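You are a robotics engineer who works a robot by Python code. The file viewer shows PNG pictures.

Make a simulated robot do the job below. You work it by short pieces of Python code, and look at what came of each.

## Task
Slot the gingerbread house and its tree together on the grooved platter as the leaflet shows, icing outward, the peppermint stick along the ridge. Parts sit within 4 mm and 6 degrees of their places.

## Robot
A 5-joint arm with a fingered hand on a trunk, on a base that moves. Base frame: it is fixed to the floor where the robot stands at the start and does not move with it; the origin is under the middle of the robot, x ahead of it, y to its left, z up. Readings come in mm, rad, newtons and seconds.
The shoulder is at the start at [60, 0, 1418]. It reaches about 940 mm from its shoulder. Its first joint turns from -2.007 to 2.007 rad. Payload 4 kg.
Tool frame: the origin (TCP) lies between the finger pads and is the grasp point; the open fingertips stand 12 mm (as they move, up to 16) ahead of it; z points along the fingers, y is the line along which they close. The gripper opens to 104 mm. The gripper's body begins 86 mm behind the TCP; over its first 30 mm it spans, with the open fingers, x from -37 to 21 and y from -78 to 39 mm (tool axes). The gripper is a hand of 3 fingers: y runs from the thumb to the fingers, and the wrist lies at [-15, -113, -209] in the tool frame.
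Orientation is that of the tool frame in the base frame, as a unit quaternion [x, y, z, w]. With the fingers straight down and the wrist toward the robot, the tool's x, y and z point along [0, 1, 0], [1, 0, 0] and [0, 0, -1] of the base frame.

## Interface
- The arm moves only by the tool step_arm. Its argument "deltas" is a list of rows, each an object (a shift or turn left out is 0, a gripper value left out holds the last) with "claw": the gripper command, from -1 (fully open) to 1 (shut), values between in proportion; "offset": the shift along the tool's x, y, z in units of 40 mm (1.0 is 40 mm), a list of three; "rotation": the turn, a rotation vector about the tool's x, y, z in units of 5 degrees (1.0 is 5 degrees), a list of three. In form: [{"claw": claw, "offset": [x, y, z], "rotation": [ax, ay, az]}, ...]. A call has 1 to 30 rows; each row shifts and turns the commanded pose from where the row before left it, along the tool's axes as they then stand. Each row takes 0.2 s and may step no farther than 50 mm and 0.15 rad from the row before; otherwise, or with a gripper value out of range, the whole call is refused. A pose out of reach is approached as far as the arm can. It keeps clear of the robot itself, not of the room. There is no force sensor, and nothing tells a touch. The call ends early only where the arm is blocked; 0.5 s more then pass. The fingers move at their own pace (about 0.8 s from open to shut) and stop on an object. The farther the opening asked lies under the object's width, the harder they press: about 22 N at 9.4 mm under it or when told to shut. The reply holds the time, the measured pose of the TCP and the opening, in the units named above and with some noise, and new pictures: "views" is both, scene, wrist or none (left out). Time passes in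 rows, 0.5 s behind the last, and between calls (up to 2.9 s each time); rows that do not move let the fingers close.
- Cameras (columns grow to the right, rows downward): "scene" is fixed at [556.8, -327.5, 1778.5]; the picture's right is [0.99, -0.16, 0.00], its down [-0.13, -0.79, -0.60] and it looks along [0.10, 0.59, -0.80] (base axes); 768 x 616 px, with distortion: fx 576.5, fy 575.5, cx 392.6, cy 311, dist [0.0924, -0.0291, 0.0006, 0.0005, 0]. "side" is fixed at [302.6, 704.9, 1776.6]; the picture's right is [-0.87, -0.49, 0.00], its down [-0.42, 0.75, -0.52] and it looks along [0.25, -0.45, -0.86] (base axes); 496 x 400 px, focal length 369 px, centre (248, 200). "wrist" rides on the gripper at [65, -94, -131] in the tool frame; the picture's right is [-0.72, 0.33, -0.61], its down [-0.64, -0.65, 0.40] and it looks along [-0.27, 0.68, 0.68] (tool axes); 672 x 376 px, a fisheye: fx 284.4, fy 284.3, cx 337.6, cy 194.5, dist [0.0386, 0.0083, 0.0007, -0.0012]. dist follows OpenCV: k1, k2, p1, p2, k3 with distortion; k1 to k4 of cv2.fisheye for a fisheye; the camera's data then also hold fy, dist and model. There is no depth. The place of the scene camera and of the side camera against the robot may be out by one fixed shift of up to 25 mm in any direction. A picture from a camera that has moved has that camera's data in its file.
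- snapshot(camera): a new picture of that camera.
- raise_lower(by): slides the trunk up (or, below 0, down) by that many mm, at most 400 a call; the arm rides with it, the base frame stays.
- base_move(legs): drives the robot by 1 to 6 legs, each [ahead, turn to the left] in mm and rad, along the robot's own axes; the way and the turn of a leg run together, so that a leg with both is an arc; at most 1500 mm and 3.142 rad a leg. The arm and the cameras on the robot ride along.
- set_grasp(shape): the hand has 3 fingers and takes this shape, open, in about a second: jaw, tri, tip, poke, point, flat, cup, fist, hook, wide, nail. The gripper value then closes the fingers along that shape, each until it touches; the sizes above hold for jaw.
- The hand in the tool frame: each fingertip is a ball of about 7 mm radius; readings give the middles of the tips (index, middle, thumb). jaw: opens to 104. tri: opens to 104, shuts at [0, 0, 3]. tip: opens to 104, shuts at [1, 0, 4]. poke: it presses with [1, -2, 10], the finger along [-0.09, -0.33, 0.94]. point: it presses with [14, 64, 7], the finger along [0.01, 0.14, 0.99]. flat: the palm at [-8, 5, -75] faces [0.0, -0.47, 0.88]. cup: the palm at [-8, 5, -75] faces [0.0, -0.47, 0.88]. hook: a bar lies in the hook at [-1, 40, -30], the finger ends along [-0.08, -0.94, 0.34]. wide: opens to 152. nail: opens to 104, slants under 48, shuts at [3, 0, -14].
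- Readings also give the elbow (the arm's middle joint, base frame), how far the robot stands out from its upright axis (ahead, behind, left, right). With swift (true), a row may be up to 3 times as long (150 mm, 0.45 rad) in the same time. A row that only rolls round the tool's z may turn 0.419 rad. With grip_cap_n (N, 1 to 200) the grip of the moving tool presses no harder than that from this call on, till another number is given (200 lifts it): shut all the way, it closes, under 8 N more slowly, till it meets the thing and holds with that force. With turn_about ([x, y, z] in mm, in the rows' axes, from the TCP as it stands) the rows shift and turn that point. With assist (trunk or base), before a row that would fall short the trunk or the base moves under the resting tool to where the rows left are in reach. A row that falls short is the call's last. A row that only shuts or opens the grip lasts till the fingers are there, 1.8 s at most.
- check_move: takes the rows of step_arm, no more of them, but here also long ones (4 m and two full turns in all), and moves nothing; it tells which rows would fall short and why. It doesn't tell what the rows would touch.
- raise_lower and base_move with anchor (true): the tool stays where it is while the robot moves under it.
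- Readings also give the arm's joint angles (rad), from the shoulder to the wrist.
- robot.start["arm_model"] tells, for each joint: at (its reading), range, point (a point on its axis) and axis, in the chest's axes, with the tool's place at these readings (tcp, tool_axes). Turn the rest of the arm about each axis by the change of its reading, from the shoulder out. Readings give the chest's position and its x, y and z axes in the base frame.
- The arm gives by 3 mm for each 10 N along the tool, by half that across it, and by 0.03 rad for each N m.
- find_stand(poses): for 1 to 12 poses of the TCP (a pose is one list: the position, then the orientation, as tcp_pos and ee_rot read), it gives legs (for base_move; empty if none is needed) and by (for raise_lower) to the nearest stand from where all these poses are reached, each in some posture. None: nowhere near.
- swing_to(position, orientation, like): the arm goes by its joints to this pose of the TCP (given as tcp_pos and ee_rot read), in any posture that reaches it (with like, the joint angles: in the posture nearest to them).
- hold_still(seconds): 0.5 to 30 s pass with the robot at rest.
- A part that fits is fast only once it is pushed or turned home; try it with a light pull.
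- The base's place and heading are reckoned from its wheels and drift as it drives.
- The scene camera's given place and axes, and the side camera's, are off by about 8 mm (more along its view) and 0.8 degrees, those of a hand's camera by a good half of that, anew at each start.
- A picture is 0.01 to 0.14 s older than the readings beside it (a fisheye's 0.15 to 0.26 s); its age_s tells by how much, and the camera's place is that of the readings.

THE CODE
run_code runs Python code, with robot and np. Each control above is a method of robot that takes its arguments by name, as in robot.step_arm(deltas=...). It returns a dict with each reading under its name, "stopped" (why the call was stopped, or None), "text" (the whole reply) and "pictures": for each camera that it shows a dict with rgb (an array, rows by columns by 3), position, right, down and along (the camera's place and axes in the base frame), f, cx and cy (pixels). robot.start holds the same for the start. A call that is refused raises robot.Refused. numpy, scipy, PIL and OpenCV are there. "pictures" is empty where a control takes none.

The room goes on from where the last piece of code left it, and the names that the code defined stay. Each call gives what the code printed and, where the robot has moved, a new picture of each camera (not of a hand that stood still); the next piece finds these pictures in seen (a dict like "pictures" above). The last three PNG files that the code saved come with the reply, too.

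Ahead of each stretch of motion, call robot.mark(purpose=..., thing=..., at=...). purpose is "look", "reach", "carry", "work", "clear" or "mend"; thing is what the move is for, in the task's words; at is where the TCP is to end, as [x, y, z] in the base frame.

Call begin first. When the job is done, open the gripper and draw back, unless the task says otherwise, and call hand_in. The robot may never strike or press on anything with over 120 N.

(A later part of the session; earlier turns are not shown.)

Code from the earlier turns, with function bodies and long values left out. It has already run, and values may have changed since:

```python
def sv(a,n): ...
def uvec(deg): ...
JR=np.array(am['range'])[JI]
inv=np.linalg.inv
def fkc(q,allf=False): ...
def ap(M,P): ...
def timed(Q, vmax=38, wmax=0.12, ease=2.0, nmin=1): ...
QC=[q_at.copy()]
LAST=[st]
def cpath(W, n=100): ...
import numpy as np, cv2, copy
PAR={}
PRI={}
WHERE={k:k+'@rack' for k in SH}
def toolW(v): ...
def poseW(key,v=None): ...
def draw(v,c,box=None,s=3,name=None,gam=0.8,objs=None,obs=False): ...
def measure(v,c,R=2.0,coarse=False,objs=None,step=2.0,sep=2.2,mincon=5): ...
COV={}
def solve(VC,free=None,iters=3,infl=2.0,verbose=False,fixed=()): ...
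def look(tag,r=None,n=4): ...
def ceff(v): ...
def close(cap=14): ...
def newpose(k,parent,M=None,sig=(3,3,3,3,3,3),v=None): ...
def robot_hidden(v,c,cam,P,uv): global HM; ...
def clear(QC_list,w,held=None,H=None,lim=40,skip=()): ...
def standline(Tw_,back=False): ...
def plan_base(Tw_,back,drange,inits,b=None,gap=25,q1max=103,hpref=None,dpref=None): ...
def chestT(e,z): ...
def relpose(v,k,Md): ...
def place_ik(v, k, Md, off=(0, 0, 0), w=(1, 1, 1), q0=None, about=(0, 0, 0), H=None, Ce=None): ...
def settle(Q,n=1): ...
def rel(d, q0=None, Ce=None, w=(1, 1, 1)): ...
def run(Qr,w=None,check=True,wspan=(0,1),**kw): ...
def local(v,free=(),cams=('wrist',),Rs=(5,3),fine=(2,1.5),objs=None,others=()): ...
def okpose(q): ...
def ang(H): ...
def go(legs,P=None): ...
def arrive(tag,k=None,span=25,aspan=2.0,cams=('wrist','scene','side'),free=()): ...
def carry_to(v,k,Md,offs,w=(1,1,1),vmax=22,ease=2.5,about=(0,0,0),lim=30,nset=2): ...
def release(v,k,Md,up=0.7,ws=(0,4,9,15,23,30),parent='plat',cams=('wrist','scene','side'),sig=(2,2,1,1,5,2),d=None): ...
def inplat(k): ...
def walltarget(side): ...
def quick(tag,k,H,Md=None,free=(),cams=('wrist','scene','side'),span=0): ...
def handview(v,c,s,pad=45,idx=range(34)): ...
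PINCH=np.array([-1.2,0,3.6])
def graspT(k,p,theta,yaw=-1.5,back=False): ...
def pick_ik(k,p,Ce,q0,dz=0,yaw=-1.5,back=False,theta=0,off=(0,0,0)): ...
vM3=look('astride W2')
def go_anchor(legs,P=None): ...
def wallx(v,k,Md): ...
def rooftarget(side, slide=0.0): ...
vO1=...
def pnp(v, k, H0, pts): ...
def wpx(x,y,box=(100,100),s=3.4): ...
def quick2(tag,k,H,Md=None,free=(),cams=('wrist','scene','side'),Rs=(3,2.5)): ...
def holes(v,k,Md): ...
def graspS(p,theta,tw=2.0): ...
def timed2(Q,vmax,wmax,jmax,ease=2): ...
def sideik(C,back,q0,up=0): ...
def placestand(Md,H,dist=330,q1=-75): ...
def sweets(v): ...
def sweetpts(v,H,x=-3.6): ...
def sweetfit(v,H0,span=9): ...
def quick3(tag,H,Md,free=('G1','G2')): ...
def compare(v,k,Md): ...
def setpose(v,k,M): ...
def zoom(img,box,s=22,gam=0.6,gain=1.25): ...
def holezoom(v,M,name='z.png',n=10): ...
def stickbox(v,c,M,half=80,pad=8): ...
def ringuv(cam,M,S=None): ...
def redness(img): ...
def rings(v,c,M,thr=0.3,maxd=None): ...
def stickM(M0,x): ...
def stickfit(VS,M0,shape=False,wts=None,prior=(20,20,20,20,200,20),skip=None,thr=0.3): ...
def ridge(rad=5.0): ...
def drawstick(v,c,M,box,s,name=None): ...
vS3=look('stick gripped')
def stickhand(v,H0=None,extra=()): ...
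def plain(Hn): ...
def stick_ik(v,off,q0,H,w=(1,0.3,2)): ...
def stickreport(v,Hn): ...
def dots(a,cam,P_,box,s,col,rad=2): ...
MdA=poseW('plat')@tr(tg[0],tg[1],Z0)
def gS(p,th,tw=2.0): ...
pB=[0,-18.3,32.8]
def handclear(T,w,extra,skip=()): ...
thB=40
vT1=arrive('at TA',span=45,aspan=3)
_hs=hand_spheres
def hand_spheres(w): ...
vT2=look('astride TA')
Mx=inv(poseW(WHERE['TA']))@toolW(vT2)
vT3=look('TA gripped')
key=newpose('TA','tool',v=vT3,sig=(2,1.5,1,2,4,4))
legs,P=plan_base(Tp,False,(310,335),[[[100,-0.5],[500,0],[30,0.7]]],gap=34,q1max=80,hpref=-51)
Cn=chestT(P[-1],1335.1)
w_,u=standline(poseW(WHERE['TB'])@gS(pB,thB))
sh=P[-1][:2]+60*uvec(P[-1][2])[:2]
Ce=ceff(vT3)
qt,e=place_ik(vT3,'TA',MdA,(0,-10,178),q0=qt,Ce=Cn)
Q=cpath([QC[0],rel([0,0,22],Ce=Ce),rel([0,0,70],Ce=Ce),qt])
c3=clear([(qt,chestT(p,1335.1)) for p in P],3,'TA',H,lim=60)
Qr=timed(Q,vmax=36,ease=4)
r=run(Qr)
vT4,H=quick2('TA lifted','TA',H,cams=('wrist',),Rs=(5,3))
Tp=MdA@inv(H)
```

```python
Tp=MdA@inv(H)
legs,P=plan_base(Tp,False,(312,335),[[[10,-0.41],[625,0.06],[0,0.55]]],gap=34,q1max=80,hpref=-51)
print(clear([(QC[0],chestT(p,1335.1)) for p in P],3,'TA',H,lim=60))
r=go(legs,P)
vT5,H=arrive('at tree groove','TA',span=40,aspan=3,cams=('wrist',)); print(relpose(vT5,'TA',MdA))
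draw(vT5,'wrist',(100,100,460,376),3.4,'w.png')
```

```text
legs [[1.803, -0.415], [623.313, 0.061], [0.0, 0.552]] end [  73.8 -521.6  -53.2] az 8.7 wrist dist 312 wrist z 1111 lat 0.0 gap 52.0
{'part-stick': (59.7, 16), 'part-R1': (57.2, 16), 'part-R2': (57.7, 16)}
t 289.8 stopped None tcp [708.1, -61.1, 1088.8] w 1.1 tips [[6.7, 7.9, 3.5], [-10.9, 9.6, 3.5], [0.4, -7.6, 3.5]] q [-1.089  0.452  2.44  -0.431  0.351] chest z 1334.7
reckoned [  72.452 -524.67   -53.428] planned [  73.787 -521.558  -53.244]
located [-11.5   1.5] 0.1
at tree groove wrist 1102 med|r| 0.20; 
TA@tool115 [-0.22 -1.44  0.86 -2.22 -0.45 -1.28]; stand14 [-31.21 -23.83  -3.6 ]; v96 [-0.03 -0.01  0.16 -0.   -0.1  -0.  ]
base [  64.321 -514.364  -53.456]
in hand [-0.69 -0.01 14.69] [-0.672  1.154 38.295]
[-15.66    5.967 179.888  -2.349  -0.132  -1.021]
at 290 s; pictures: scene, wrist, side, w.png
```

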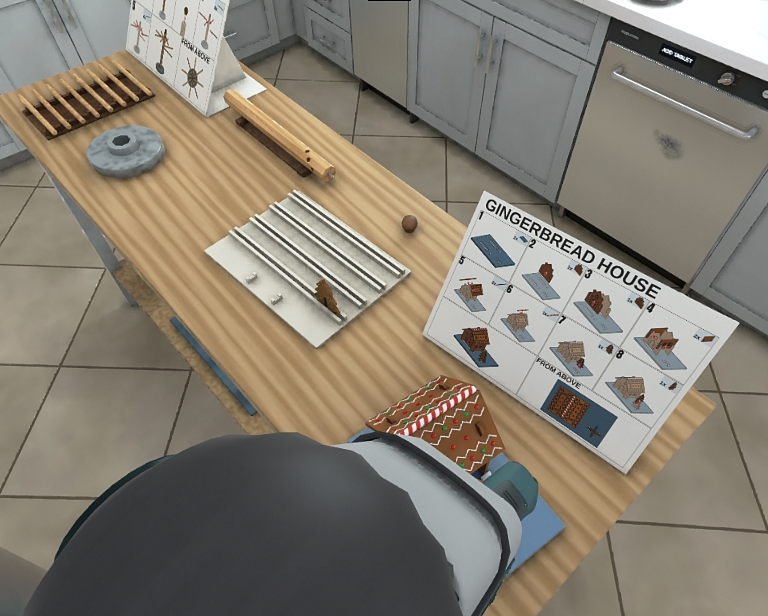

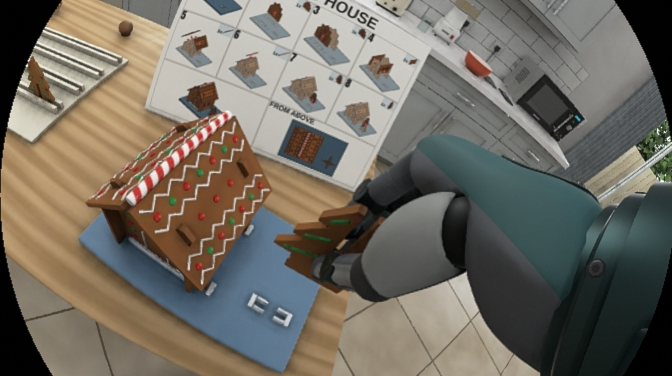

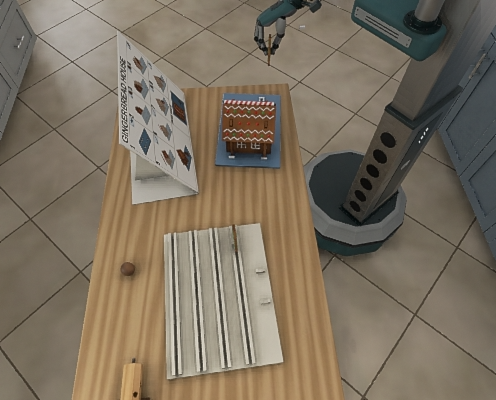

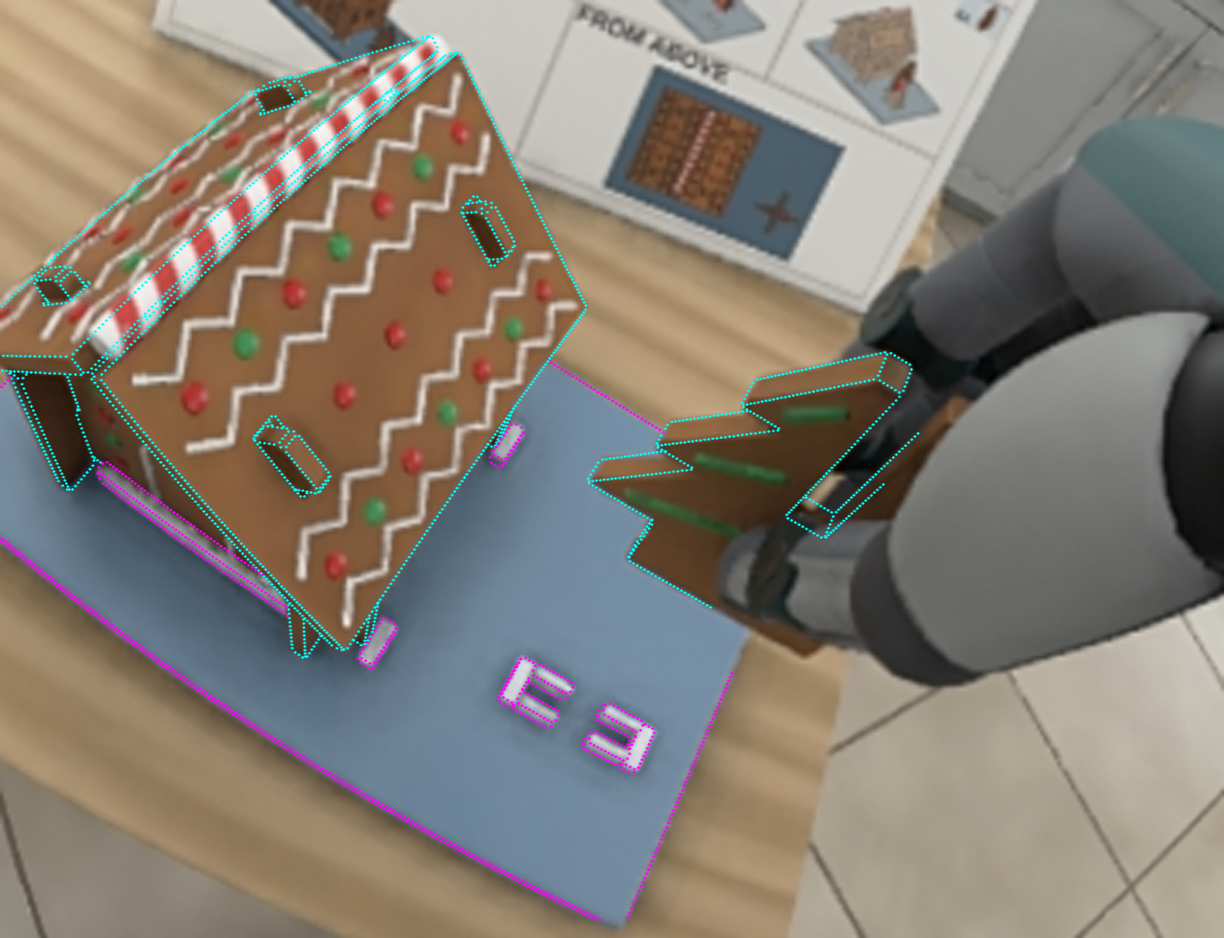

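```python
thumb=np.array([(714,578),(726,542),(748,521),(790,513),(880,511),(895,495),(918,436),(955,388),(1005,348),(1224,300),(1224,600),(1003,682),(950,692),(897,685),(858,657),(828,653),(788,636),(747,620),(718,602)],float)
thumb=(thumb+.5)/3.4-.5+100
TM=np.zeros((376,672),np.uint8); cv2.fillPoly(TM,[np.round(thumb).astype(np.int32)],1); TM[:,455:]=1; TM=cv2.dilate(TM,np.ones((3,3),np.uint8))
_rh2=robot_hidden
def robot_hidden(v,c,cam,P,uv):
    hid=_rh2(v,c,cam,P,uv)
    if c=='wrist' and v['r']['grip_width']<6:
        Pt=ap(inv(toolW(v)),P); near=(np.abs(Pt[:,1])<9)&(np.linalg.norm(Pt,axis=1)<75)
        ij=np.clip(np.round(uv).astype(int),0,[671,375]); hid=np.where(near,TM[ij[:,1],ij[:,0]]>0,hid)
    return hid
key=newpose('TA','tool',v=vT5,sig=(3,3,3,4,4,4)); local(vT5,free=[key],cams=('wrist',),Rs=(3,2.5))
H=inv(toolW(vT5))@poseW(key,vT5); print(ang(H),inv(H)[:3,3],relpose(vT5,'TA',MdA),COV[key])
draw(vT5,'wrist',(250,180,400,320),7,'w.png',obs=True)
for w in((1,1,1),(1.5,1,1)): print(place_ik(vT5,'TA',MdA,(0,0,0),w))
```

```text
at tree groove wrist 1108 med|r| 0.19; 
TA@tool116 [-0.01  0.03  0.09 -0.01 -0.07  0.02]; v96 [-0.03 -0.01  0.16 -0.   -0.1  -0.  ]
[-0.65 -0.07 14.7 ] [-0.617  1.114 38.21 ] [-15.665   6.001 179.97   -2.364  -0.202  -0.998] [0.345 0.198 0.718 0.218 0.258 0.277]
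(array([-1.062,  1.068,  2.17 , -0.782,  0.336]), array([-0.001,  0.002,  0.   , -2.554, -0.638, -1.878]))
(array([-1.059,  1.073,  2.175, -0.802,  0.356]), array([-0.001,  0.004,  0.   , -1.717, -1.009, -2.88 ]))
at 290 s; pictures: w.png
```

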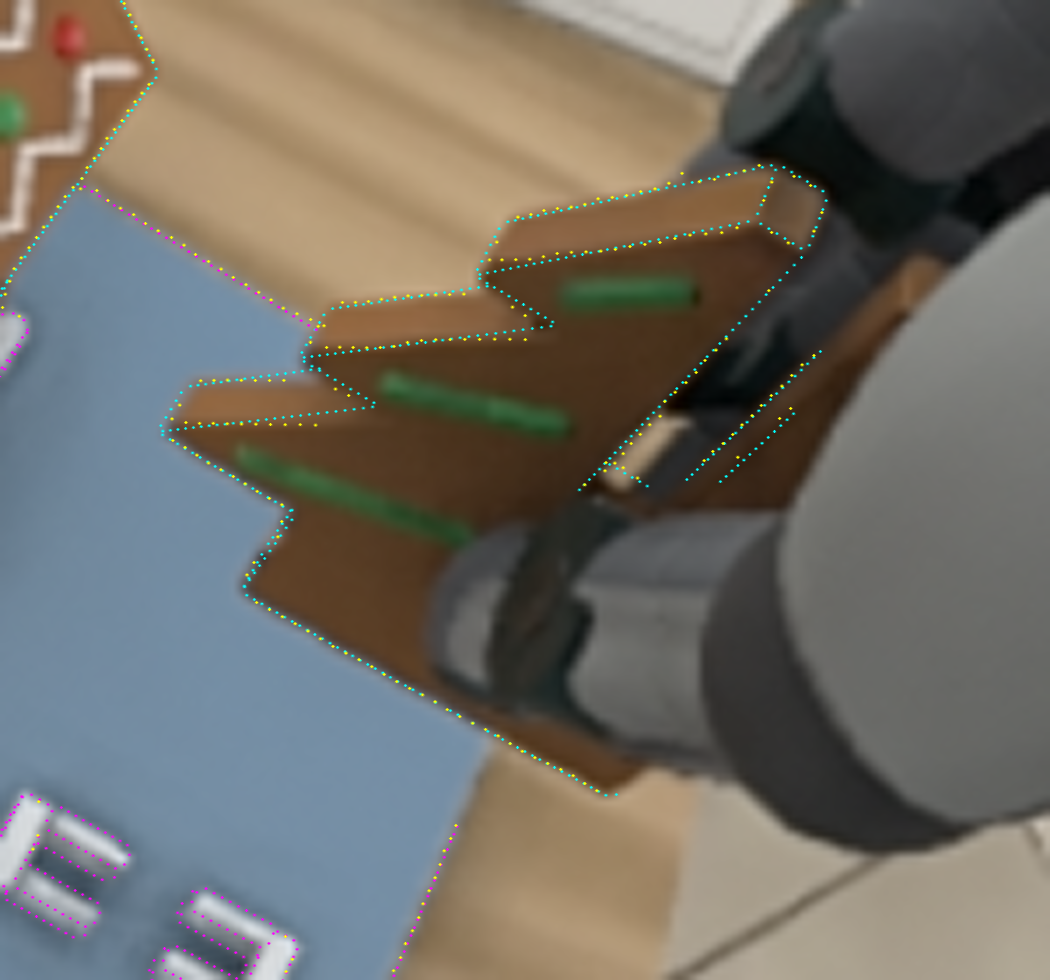

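```python
VV=[(vT4,'wrist'),(vT5,'wrist'),(vT2,'wrist'),(vS3,'wrist'),(vO1,'wrist'),(vM3,'wrist')]
t0=PAR['tree'].copy()
for it in range(2):
    for v,c in VV: measure(v,c,3 if it==0 else 2)
    ks={vT4['where']['TA'],vT5['where']['TA'],'tree'}; solve(VV,free=lambda n:n in ks,iters=2,verbose=True)
print(t0,PAR['tree'],sep='\n')
H=inv(toolW(vT5))@poseW(vT5['where']['TA'],vT5); print(ang(H),inv(H)[:3,3])
Qr=carry_to(vT5,'TA',MdA,[(-2,0,60),(0,0,15)],w=(0.45,1,1),vmax=24,ease=3); print(len(Qr))
r=run(Qr)
vT6,H=quick2('TA over groove','TA',H,MdA,cams=('wrist',),Rs=(5,3))
def foot(v,k,Md):
    M=inv(Md)@poseW(v['where'][k],v); print('foot corners',ap(M,np.array([[0,21.8,0],[0,-21.8,0]])).round(2).tolist())
foot(vT6,'TA',MdA)
draw(vT6,'wrist',(220,180,400,350),6.5,'w.png',obs=True)
```

```text
TA lifted wrist 1981 med|r| 0.12; at tree groove wrist 1167 med|r| 0.32; astride TA wrist 769 med|r| 0.12; stick gripped wrist 1756 med|r| 0.15; front for R1 wrist 1331 med|r| 0.12; astride W2 wrist 2183 med|r| 0.20; 
TA lifted wrist 1975 med|r| 0.10; at tree groove wrist 1148 med|r| 0.20; astride TA wrist 772 med|r| 0.12; stick gripped wrist 1749 med|r| 0.13; front for R1 wrist 1299 med|r| 0.11; astride W2 wrist 2172 med|r| 0.19; 
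[21.813 20.171 36.685 21.31  43.619 29.1   13.974 65.78  21.224  8.056 86.829 45.067  3.716 94.932]
[21.914 20.866 36.865 20.211 43.699 29.595 13.543 65.676 21.811  7.805 86.454 44.436  3.845 94.981]
[-0.31  0.19 14.86] [-0.594  1.222 38.086]
resid [-3.481 -0.166 -0.513] {'part-plat': (5.2, 10), 'part-table': (22.8, 10)}
13
t 292.2 stopped None tcp [725.0, -56.6, 924.6] w 0.4 tips [[7.4, 6.6, 4.6], [-10.6, 8.6, 3.9], [0.4, -7.6, 3.5]] q [-1.07   1.018  2.197 -0.752  0.328] chest z 1334.7
 q err (deg) [-0.331  0.064  0.198 -0.401  0.577]
TA over groove wrist 994 med|r| 0.22; 
TA@tool117 [ 0.37  1.9  -1.55  2.81  0.51  4.02]; v97 [-1.63 -0.03 -0.36 -0.19 -0.16  0.04]
w 0.4 in hand [ 3.49  1.62 11.99] [-1.294  1.343 39.606] [ 0.555  1.137 12.918 -0.585  0.408  3.154]
foot corners [[-0.65, 22.9, 12.7], [1.76, -20.63, 13.14]]
at 292 s; pictures: scene, wrist, side, w.png
```

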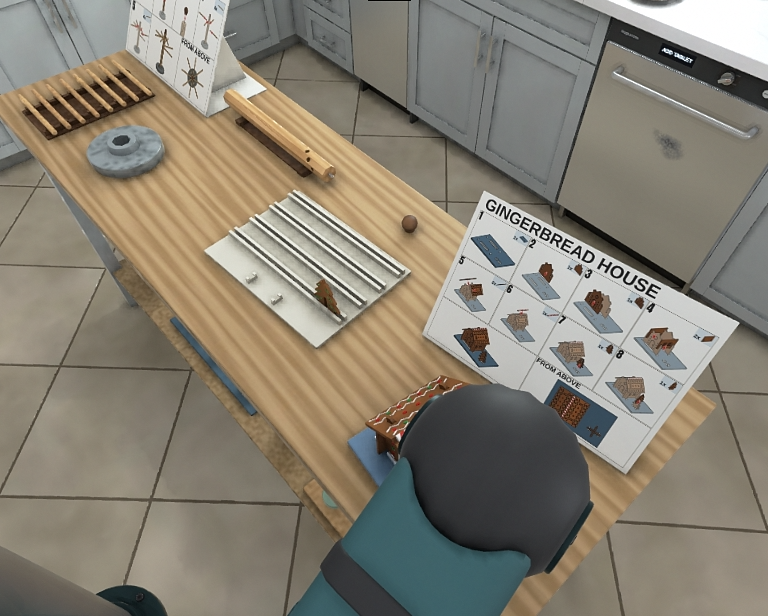

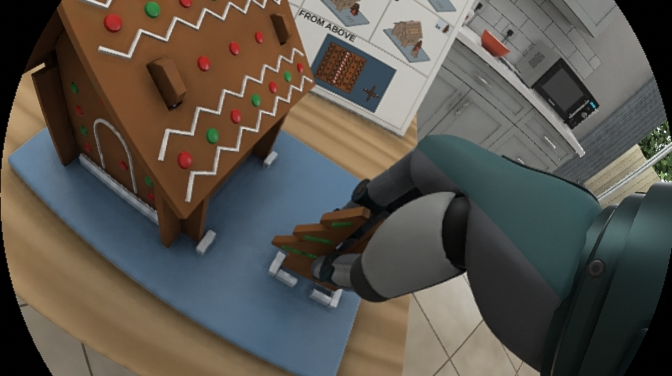

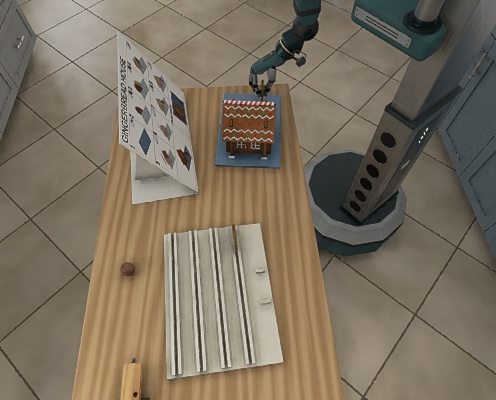

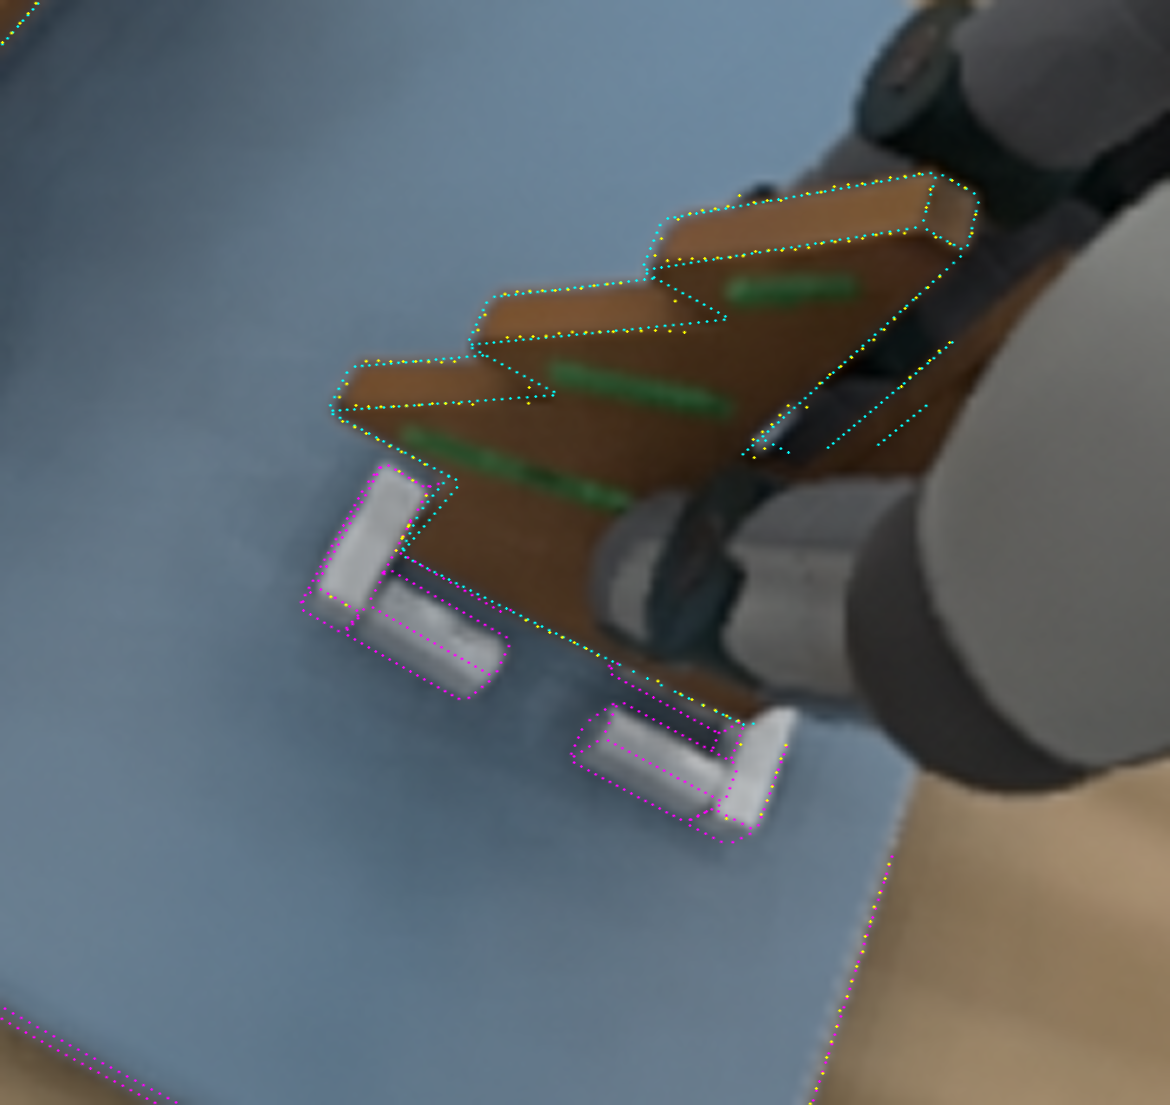

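```python
Qr=carry_to(vT6,'TA',MdA,[(0,0,11),(0,0,3.5)],w=(0.45,1,1),vmax=2.6,ease=1.2); print(len(Qr))
qa,_=place_ik(vT6,'TA',MdA,(0,0,11),(0.45,1,1)); qb,_=place_ik(vT6,'TA',MdA,(0,0,3.5),(0.45,1,1))
Qr=np.array([QC[0],QC[0]*0.6+qa*0.4,qa,qa*0.85+qb*0.15,qa*0.55+qb*0.45,qa*0.2+qb*0.8,qb,qb,qb])
r=run(Qr)
vT7,H=quick2('TA in groove','TA',H,MdA,cams=('wrist',),Rs=(5,3)); foot(vT7,'TA',MdA)
draw(vT7,'wrist',(220,180,400,350),6.5,'w.png')
```

```text
resid [1.538 0.076 0.23 ] {'part-table': (12.1, 6), 'part-plat': (0.8, 6), 'hand-plat': (21.3, 6, 11)}
9
t 293.9 stopped None tcp [724.5, -59.2, 915.4] w 0.0 tips [[7.1, 7.7, 4.3], [-10.6, 8.6, 3.9], [0.1, -7.0, 4.1]] q [-1.065  1.056  2.187 -0.794  0.38 ] chest z 1334.7
 q err (deg) [-0.542  0.068  0.07  -0.292  0.415]
TA in groove wrist 947 med|r| 0.24; 
TA@tool118 [ 0.85  0.48 -0.52  0.53 -1.27 -0.89]; v98 [-0.37 -1.02  0.18 -0.12 -0.13  0.17]
w 0.0 in hand [ 2.87  0.2  11.47] [-1.273  1.205 40.157] [ 1.685  1.381  3.287  1.973 -1.236 -0.457]
foot corners [[1.85, 23.17, 4.04], [1.52, -20.41, 2.53]]
at 294 s; pictures: scene, wrist, side, w.png
```

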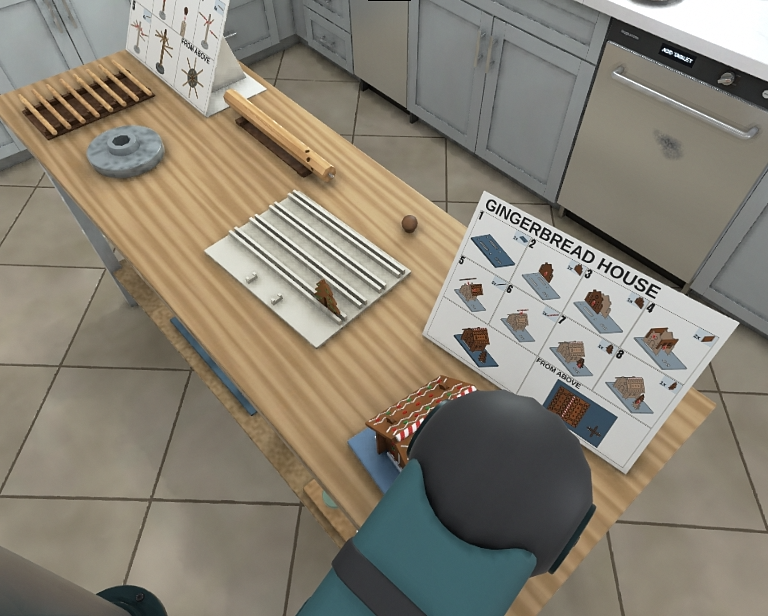

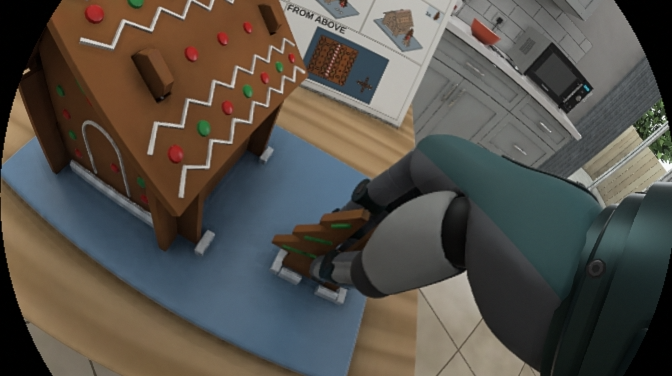

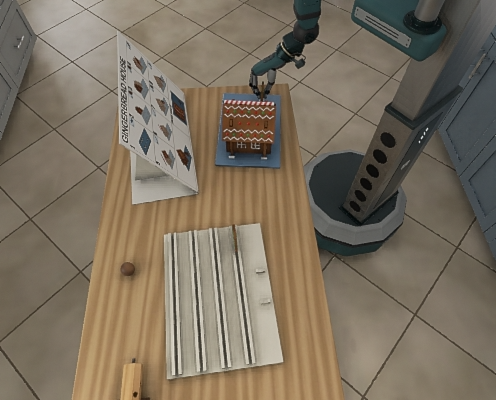

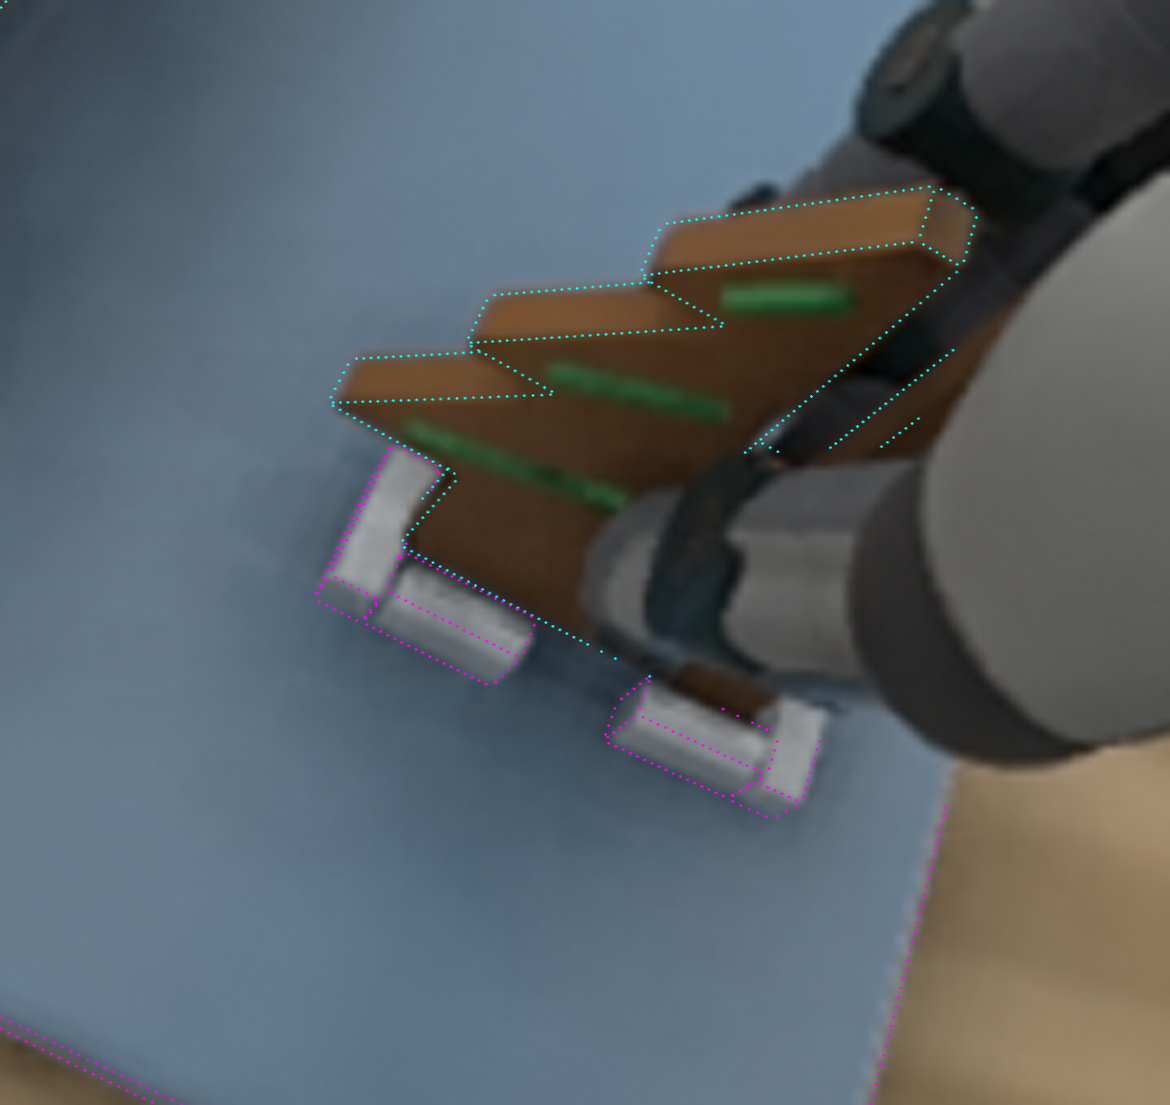

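```python
import inspect
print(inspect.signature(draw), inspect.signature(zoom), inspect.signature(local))
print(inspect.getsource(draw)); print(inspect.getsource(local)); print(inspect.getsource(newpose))
print(relpose(vT7,'TA',MdA)); foot(vT7,'TA',MdA)
print(vT7.keys())
draw(vT7,'wrist',(200,60,520,340),3,'a.png')
```

```text
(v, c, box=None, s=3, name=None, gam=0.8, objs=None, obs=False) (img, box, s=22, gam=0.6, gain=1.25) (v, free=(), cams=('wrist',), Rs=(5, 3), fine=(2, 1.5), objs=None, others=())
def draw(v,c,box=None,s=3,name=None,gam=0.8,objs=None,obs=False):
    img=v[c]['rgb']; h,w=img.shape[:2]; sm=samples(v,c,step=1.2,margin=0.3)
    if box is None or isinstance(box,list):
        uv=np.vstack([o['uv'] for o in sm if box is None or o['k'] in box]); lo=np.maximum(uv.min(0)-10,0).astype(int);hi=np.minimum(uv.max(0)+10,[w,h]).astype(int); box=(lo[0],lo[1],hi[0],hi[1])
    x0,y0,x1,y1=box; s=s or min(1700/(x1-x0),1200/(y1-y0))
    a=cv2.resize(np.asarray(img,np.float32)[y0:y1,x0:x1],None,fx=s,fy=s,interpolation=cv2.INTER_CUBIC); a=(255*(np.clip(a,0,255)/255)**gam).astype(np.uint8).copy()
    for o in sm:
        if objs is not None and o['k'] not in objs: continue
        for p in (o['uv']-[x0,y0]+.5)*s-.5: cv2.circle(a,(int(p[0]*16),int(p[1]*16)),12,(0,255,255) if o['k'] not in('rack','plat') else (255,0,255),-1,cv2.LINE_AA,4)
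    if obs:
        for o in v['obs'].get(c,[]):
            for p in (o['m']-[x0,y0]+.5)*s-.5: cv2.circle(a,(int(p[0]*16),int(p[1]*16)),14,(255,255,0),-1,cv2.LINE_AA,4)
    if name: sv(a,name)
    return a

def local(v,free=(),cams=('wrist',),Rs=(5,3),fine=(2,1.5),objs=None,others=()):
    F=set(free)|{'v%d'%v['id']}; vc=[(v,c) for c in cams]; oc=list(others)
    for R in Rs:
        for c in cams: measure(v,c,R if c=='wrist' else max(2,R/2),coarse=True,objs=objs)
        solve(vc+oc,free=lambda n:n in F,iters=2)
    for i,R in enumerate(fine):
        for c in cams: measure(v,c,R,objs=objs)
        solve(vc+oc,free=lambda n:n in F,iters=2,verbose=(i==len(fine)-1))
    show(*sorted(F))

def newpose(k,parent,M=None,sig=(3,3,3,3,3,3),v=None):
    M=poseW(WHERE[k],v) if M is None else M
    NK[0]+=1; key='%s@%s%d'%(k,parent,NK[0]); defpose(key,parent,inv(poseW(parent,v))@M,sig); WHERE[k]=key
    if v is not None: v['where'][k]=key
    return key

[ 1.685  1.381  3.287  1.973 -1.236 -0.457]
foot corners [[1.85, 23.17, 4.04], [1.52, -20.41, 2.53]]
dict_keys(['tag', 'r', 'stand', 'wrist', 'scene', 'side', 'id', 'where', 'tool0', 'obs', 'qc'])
at 294 s; pictures: a.png
```

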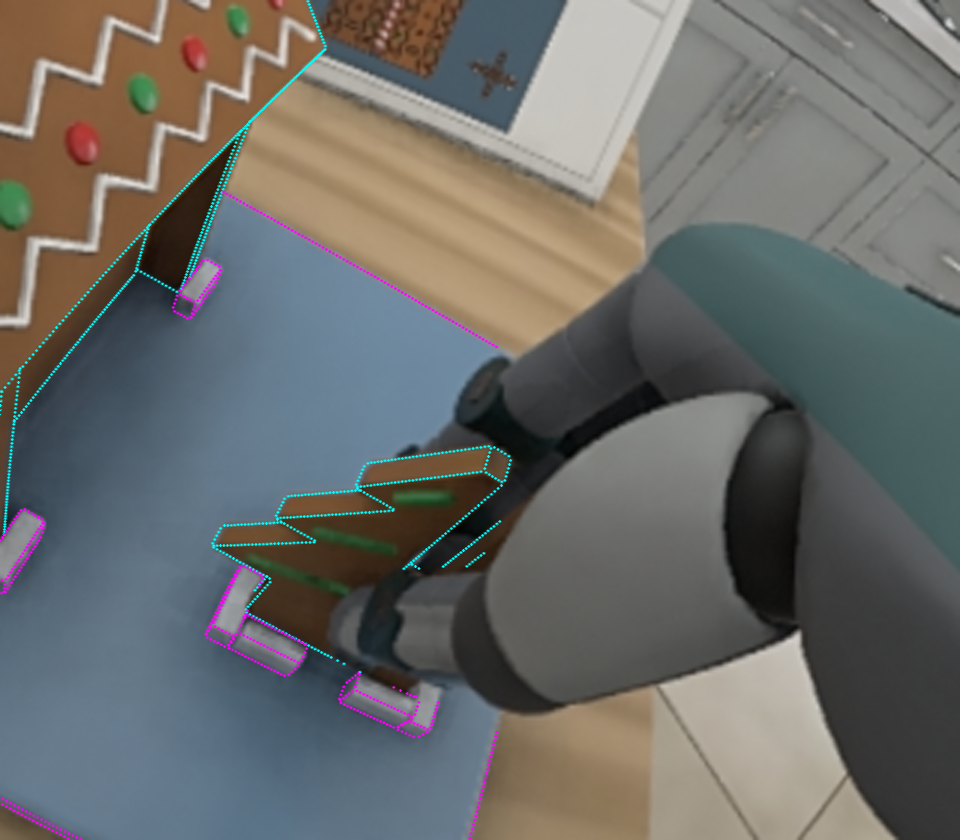

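```python
a=draw(vT7,'wrist',(260,235,355,312),11,None); b=zoom(vT7['wrist']['rgb'],(260,235,355,312),11,0.7,1.1)
sv(np.vstack([a,b]),'a.png')
Mt=toolW(vT7); print((inv(MdA)@Mt).round(2))
```

```text
[[ 0.05  1.    0.03 -0.45]
 [ 0.97 -0.06  0.23  1.22]
 [ 0.23  0.01 -0.97 43.43]
 [ 0.    0.    0.    1.  ]]
at 294 s; pictures: a.png
```

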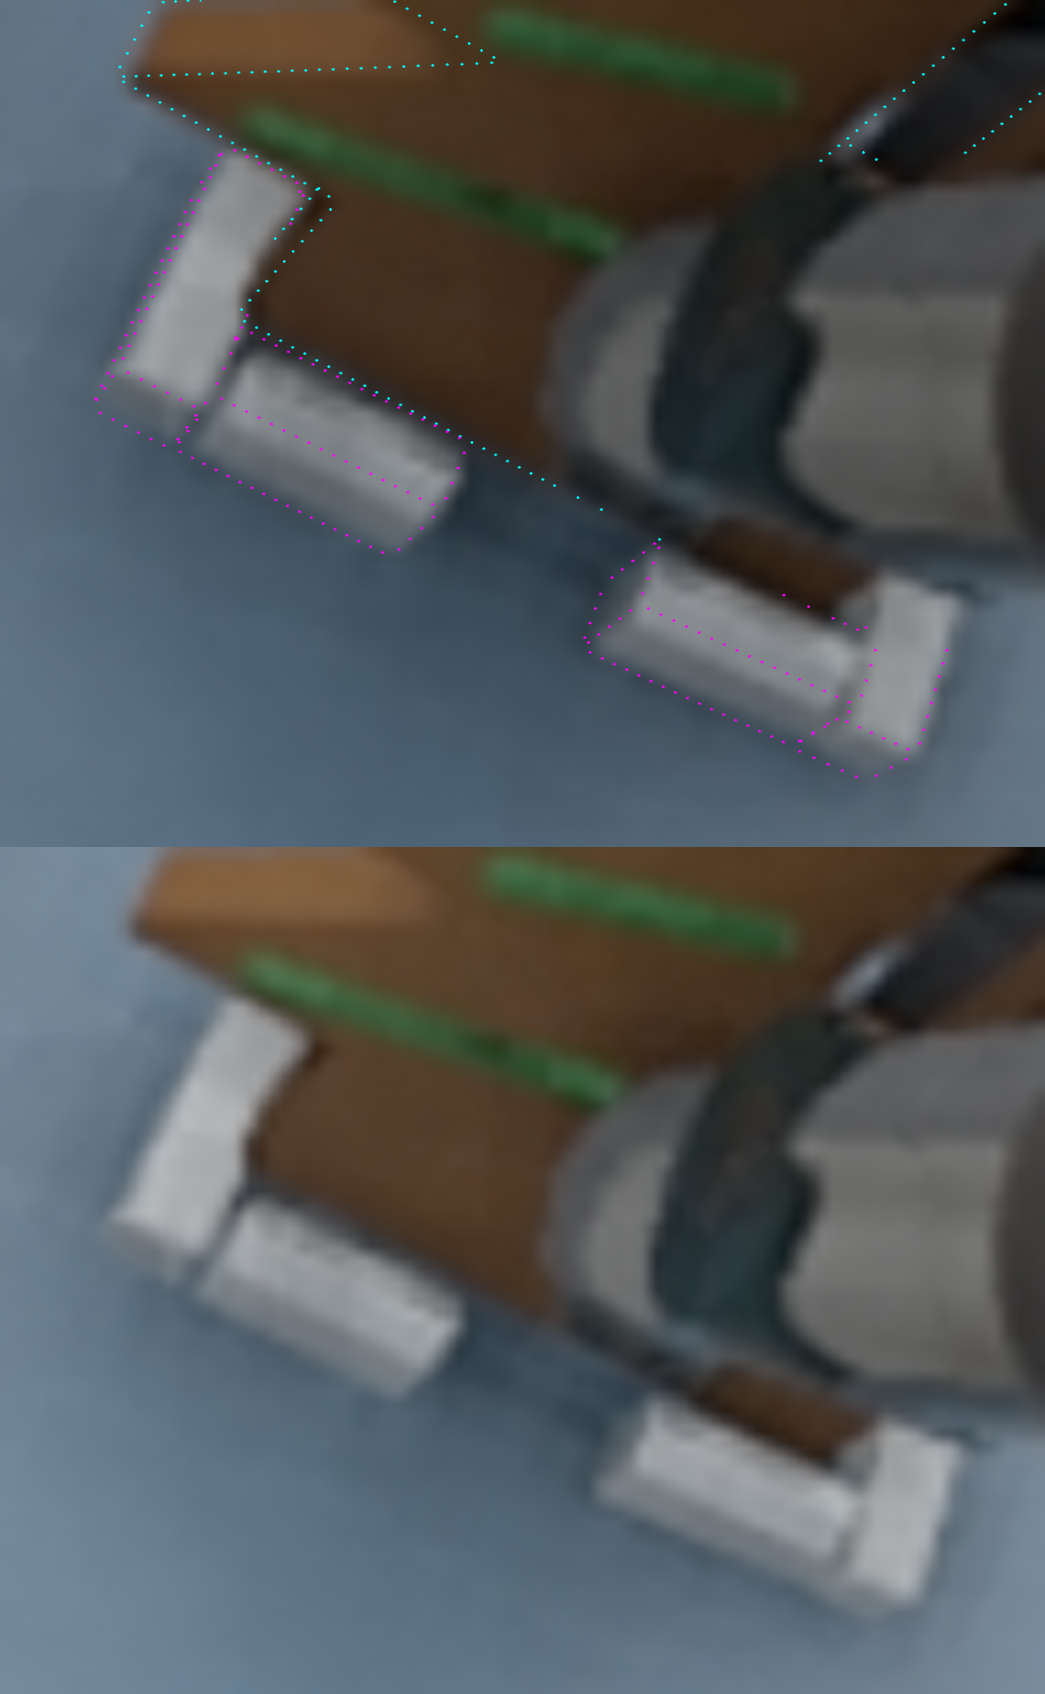

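```python
R_=MdA[:3,:3]
Ce=ceff(vT7)
q1=rel(R_@np.array([-0.9,-1.5,0.0]),Ce=Ce,w=(0.45,1,1)); q2=rel(R_@np.array([-1.0,-1.5,-2.0]),Ce=Ce,w=(0.45,1,1)); q3=rel(R_@np.array([-1.0,-1.5,-4.0]),Ce=Ce,w=(0.45,1,1))
for q in (q1,q2,q3):
    M=inv(MdA)@Ce@fkc(q)@H; print(M[:3,3].round(2),ang(M))
robot.mark(purpose='carry',thing='tree half with the slot from the top',at=[float(x) for x in (LAST[0]['tcp_pos']+np.array([0,0,-4]))])
r=run(np.array([QC[0],q1,q1,q2,q3,q3,q3]))
vT8,H=quick2('TA down',"TA",H,MdA,cams=('wrist',)); foot(vT8,'TA',MdA)
a=draw(vT8,'wrist',(260,235,355,312),11,None); b=zoom(vT8['wrist']['rgb'],(260,235,355,312),11,0.7,1.1)
sv(np.vstack([a,b]),'a.png')
```

```text
[ 0.86 -0.16  3.29] [ 88.57   1.33 178.08]
[ 0.75 -0.16  1.29] [ 88.57   1.33 178.07]
[ 0.76 -0.16 -0.71] [ 88.57   1.33 178.07]
t 295.2 stopped None tcp [726.0, -60.5, 912.7] w 0.0 tips [[7.1, 7.7, 4.3], [-10.6, 8.6, 3.9], [0.1, -7.0, 4.1]] q [-1.061  1.065  2.183 -0.803  0.379] chest z 1334.7
 q err (deg) [-0.464 -0.172  0.048 -0.175  0.477]
TA down wrist 932 med|r| 0.24; 
TA@tool119 [-0.4   1.94  1.76  3.71 -0.03 -0.59]; v99 [-0.23 -0.53  0.05 -0.19 -0.18  0.13]
w 0.0 in hand [2.29 0.07 7.77] [-0.862  1.745 38.362] [ 0.559  0.956  2.668  5.646 -1.415 -1.142]
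foot corners [[0.97, 22.65, 4.82], [0.15, -20.73, 0.52]]
at 295 s; pictures: scene, wrist, side, a.png
```

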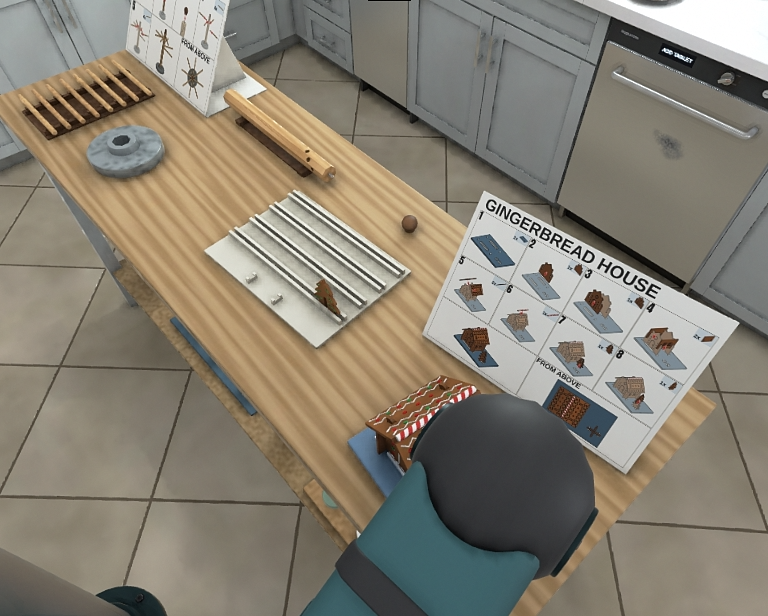

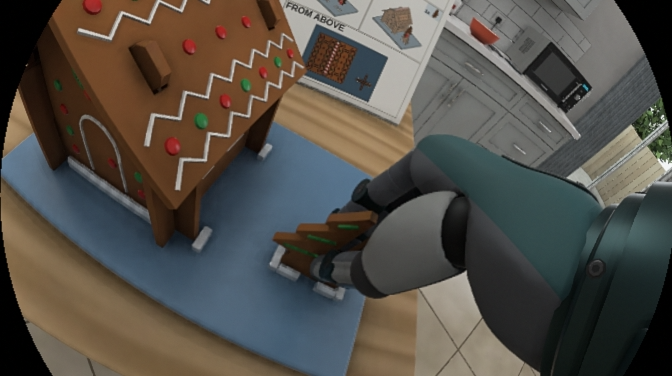

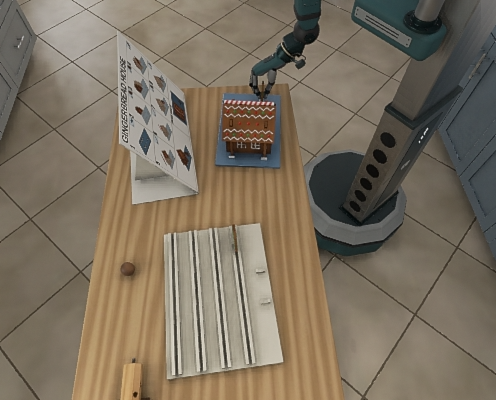

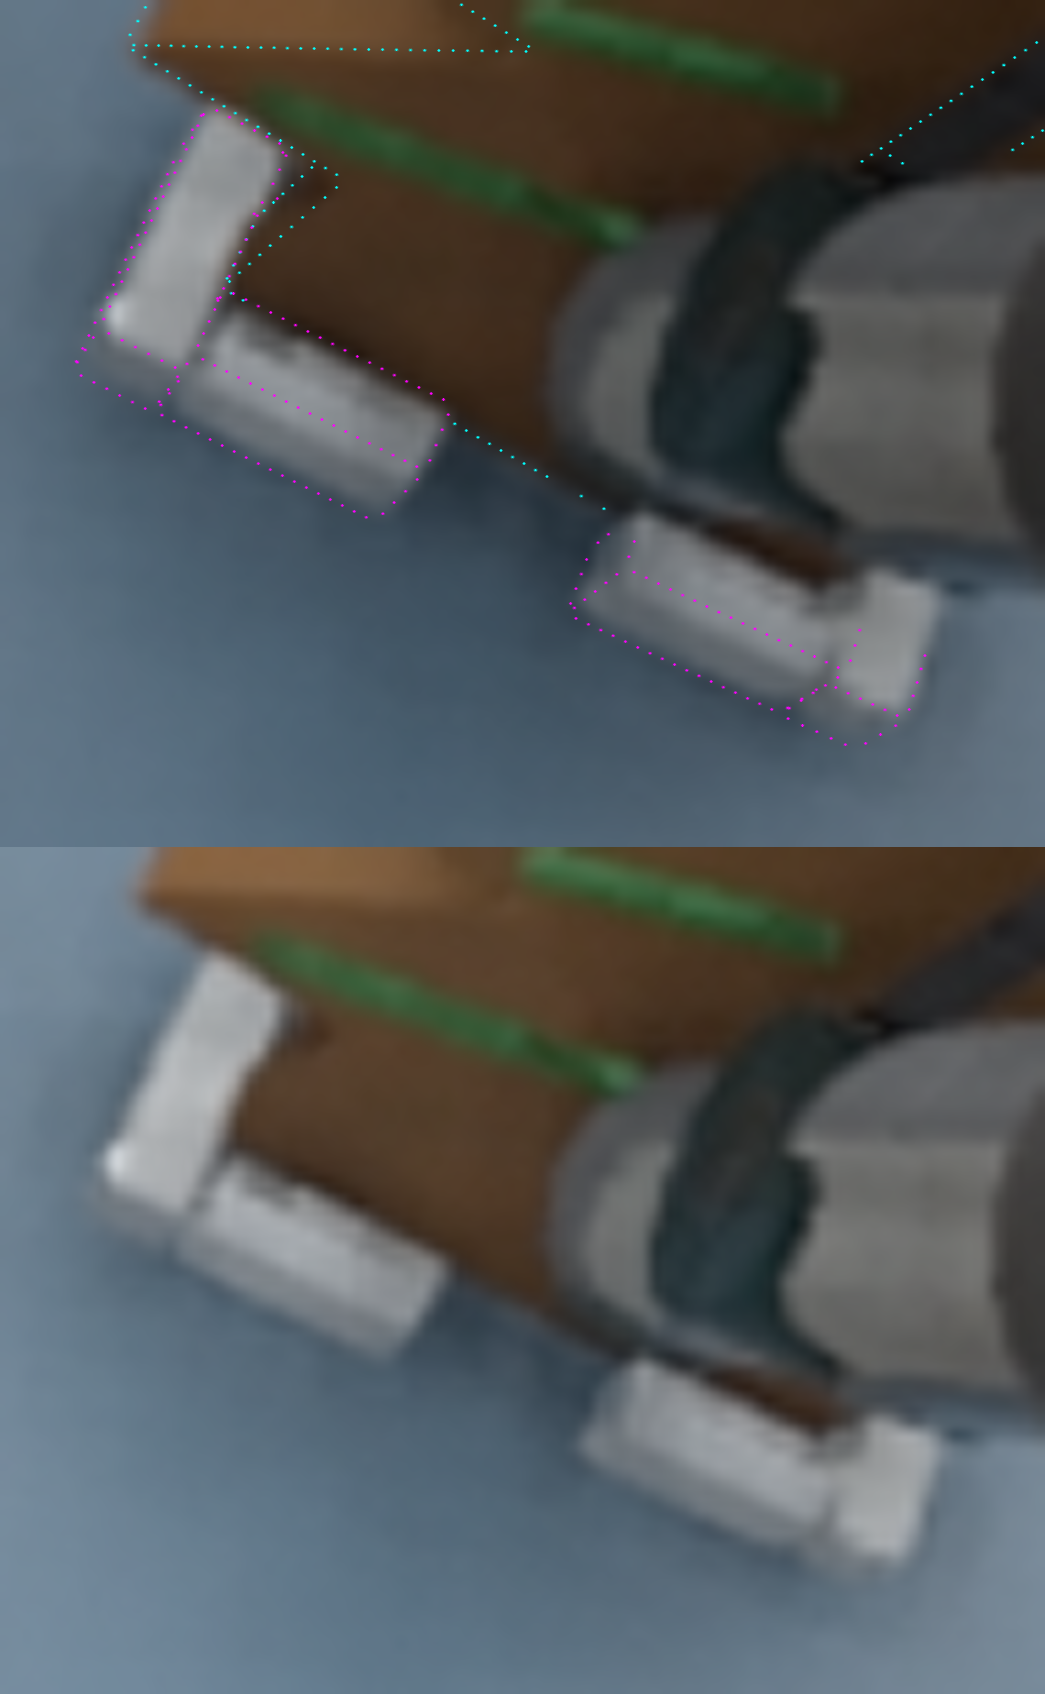

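```python
for w in [(1,1,1),(1,0.3,1),(0.45,1,1),(0.1,1,1)]:
    q,e=place_ik(vT8,'TA',MdA,(0,-0.8,6),w); print(w,e.round(2),np.degrees(q-QC[0]).round(2))
print(np.degrees(JR))
print([ (n,PAR[n]) for n in PAR if n.startswith('plat') or 'tg' in n.lower() or 'gro' in n.lower()][:10])
a=draw(vT8,'wrist',(262,195,392,305),8,None); b=zoom(vT8['wrist']['rgb'],(262,195,392,305),8,0.7,1.1)
sv(np.vstack([a,b]),'a.png')
```

```text
(1, 1, 1) [ 0.   -0.   -0.    2.81  0.68  1.92] [-0.22 -1.78 -0.72  5.09 -3.71]
(1, 0.3, 1) [ 0.   -0.   -0.    2.03  5.56  1.29] [-0.16 -3.15 -3.34 14.02 -3.17]
(0.45, 1, 1) [ 0.   -0.   -0.    3.87  0.2   0.54] [-0.05 -1.48 -0.36  3.75 -2.18]
(0.1, 1, 1) [ 0.   -0.   -0.    4.28  0.01  0.03] [ 0.02 -1.35 -0.22  3.23 -1.6 ]
[[-112.  112.]
 [ -18.  155.]
 [   2.  147.]
 [-115.  115.]
 [-172.  172.]]
[('platd', array([ -99.064,   99.039,  104.369, -204.197,    8.   ])), ('groove', array([49.783,  3.7  ,  5.   , 10.3  , 45.   , 74.618,  5.932,  8.829,  7.666])), ('tgroove', array([ -34.958, -154.53 ,    7.   ,   23.   ,   22.824])), ('plat', array([ 4.761,  0.19 ,  0.177, -0.004,  0.007, -0.214]))]
at 295 s; pictures: a.png
```

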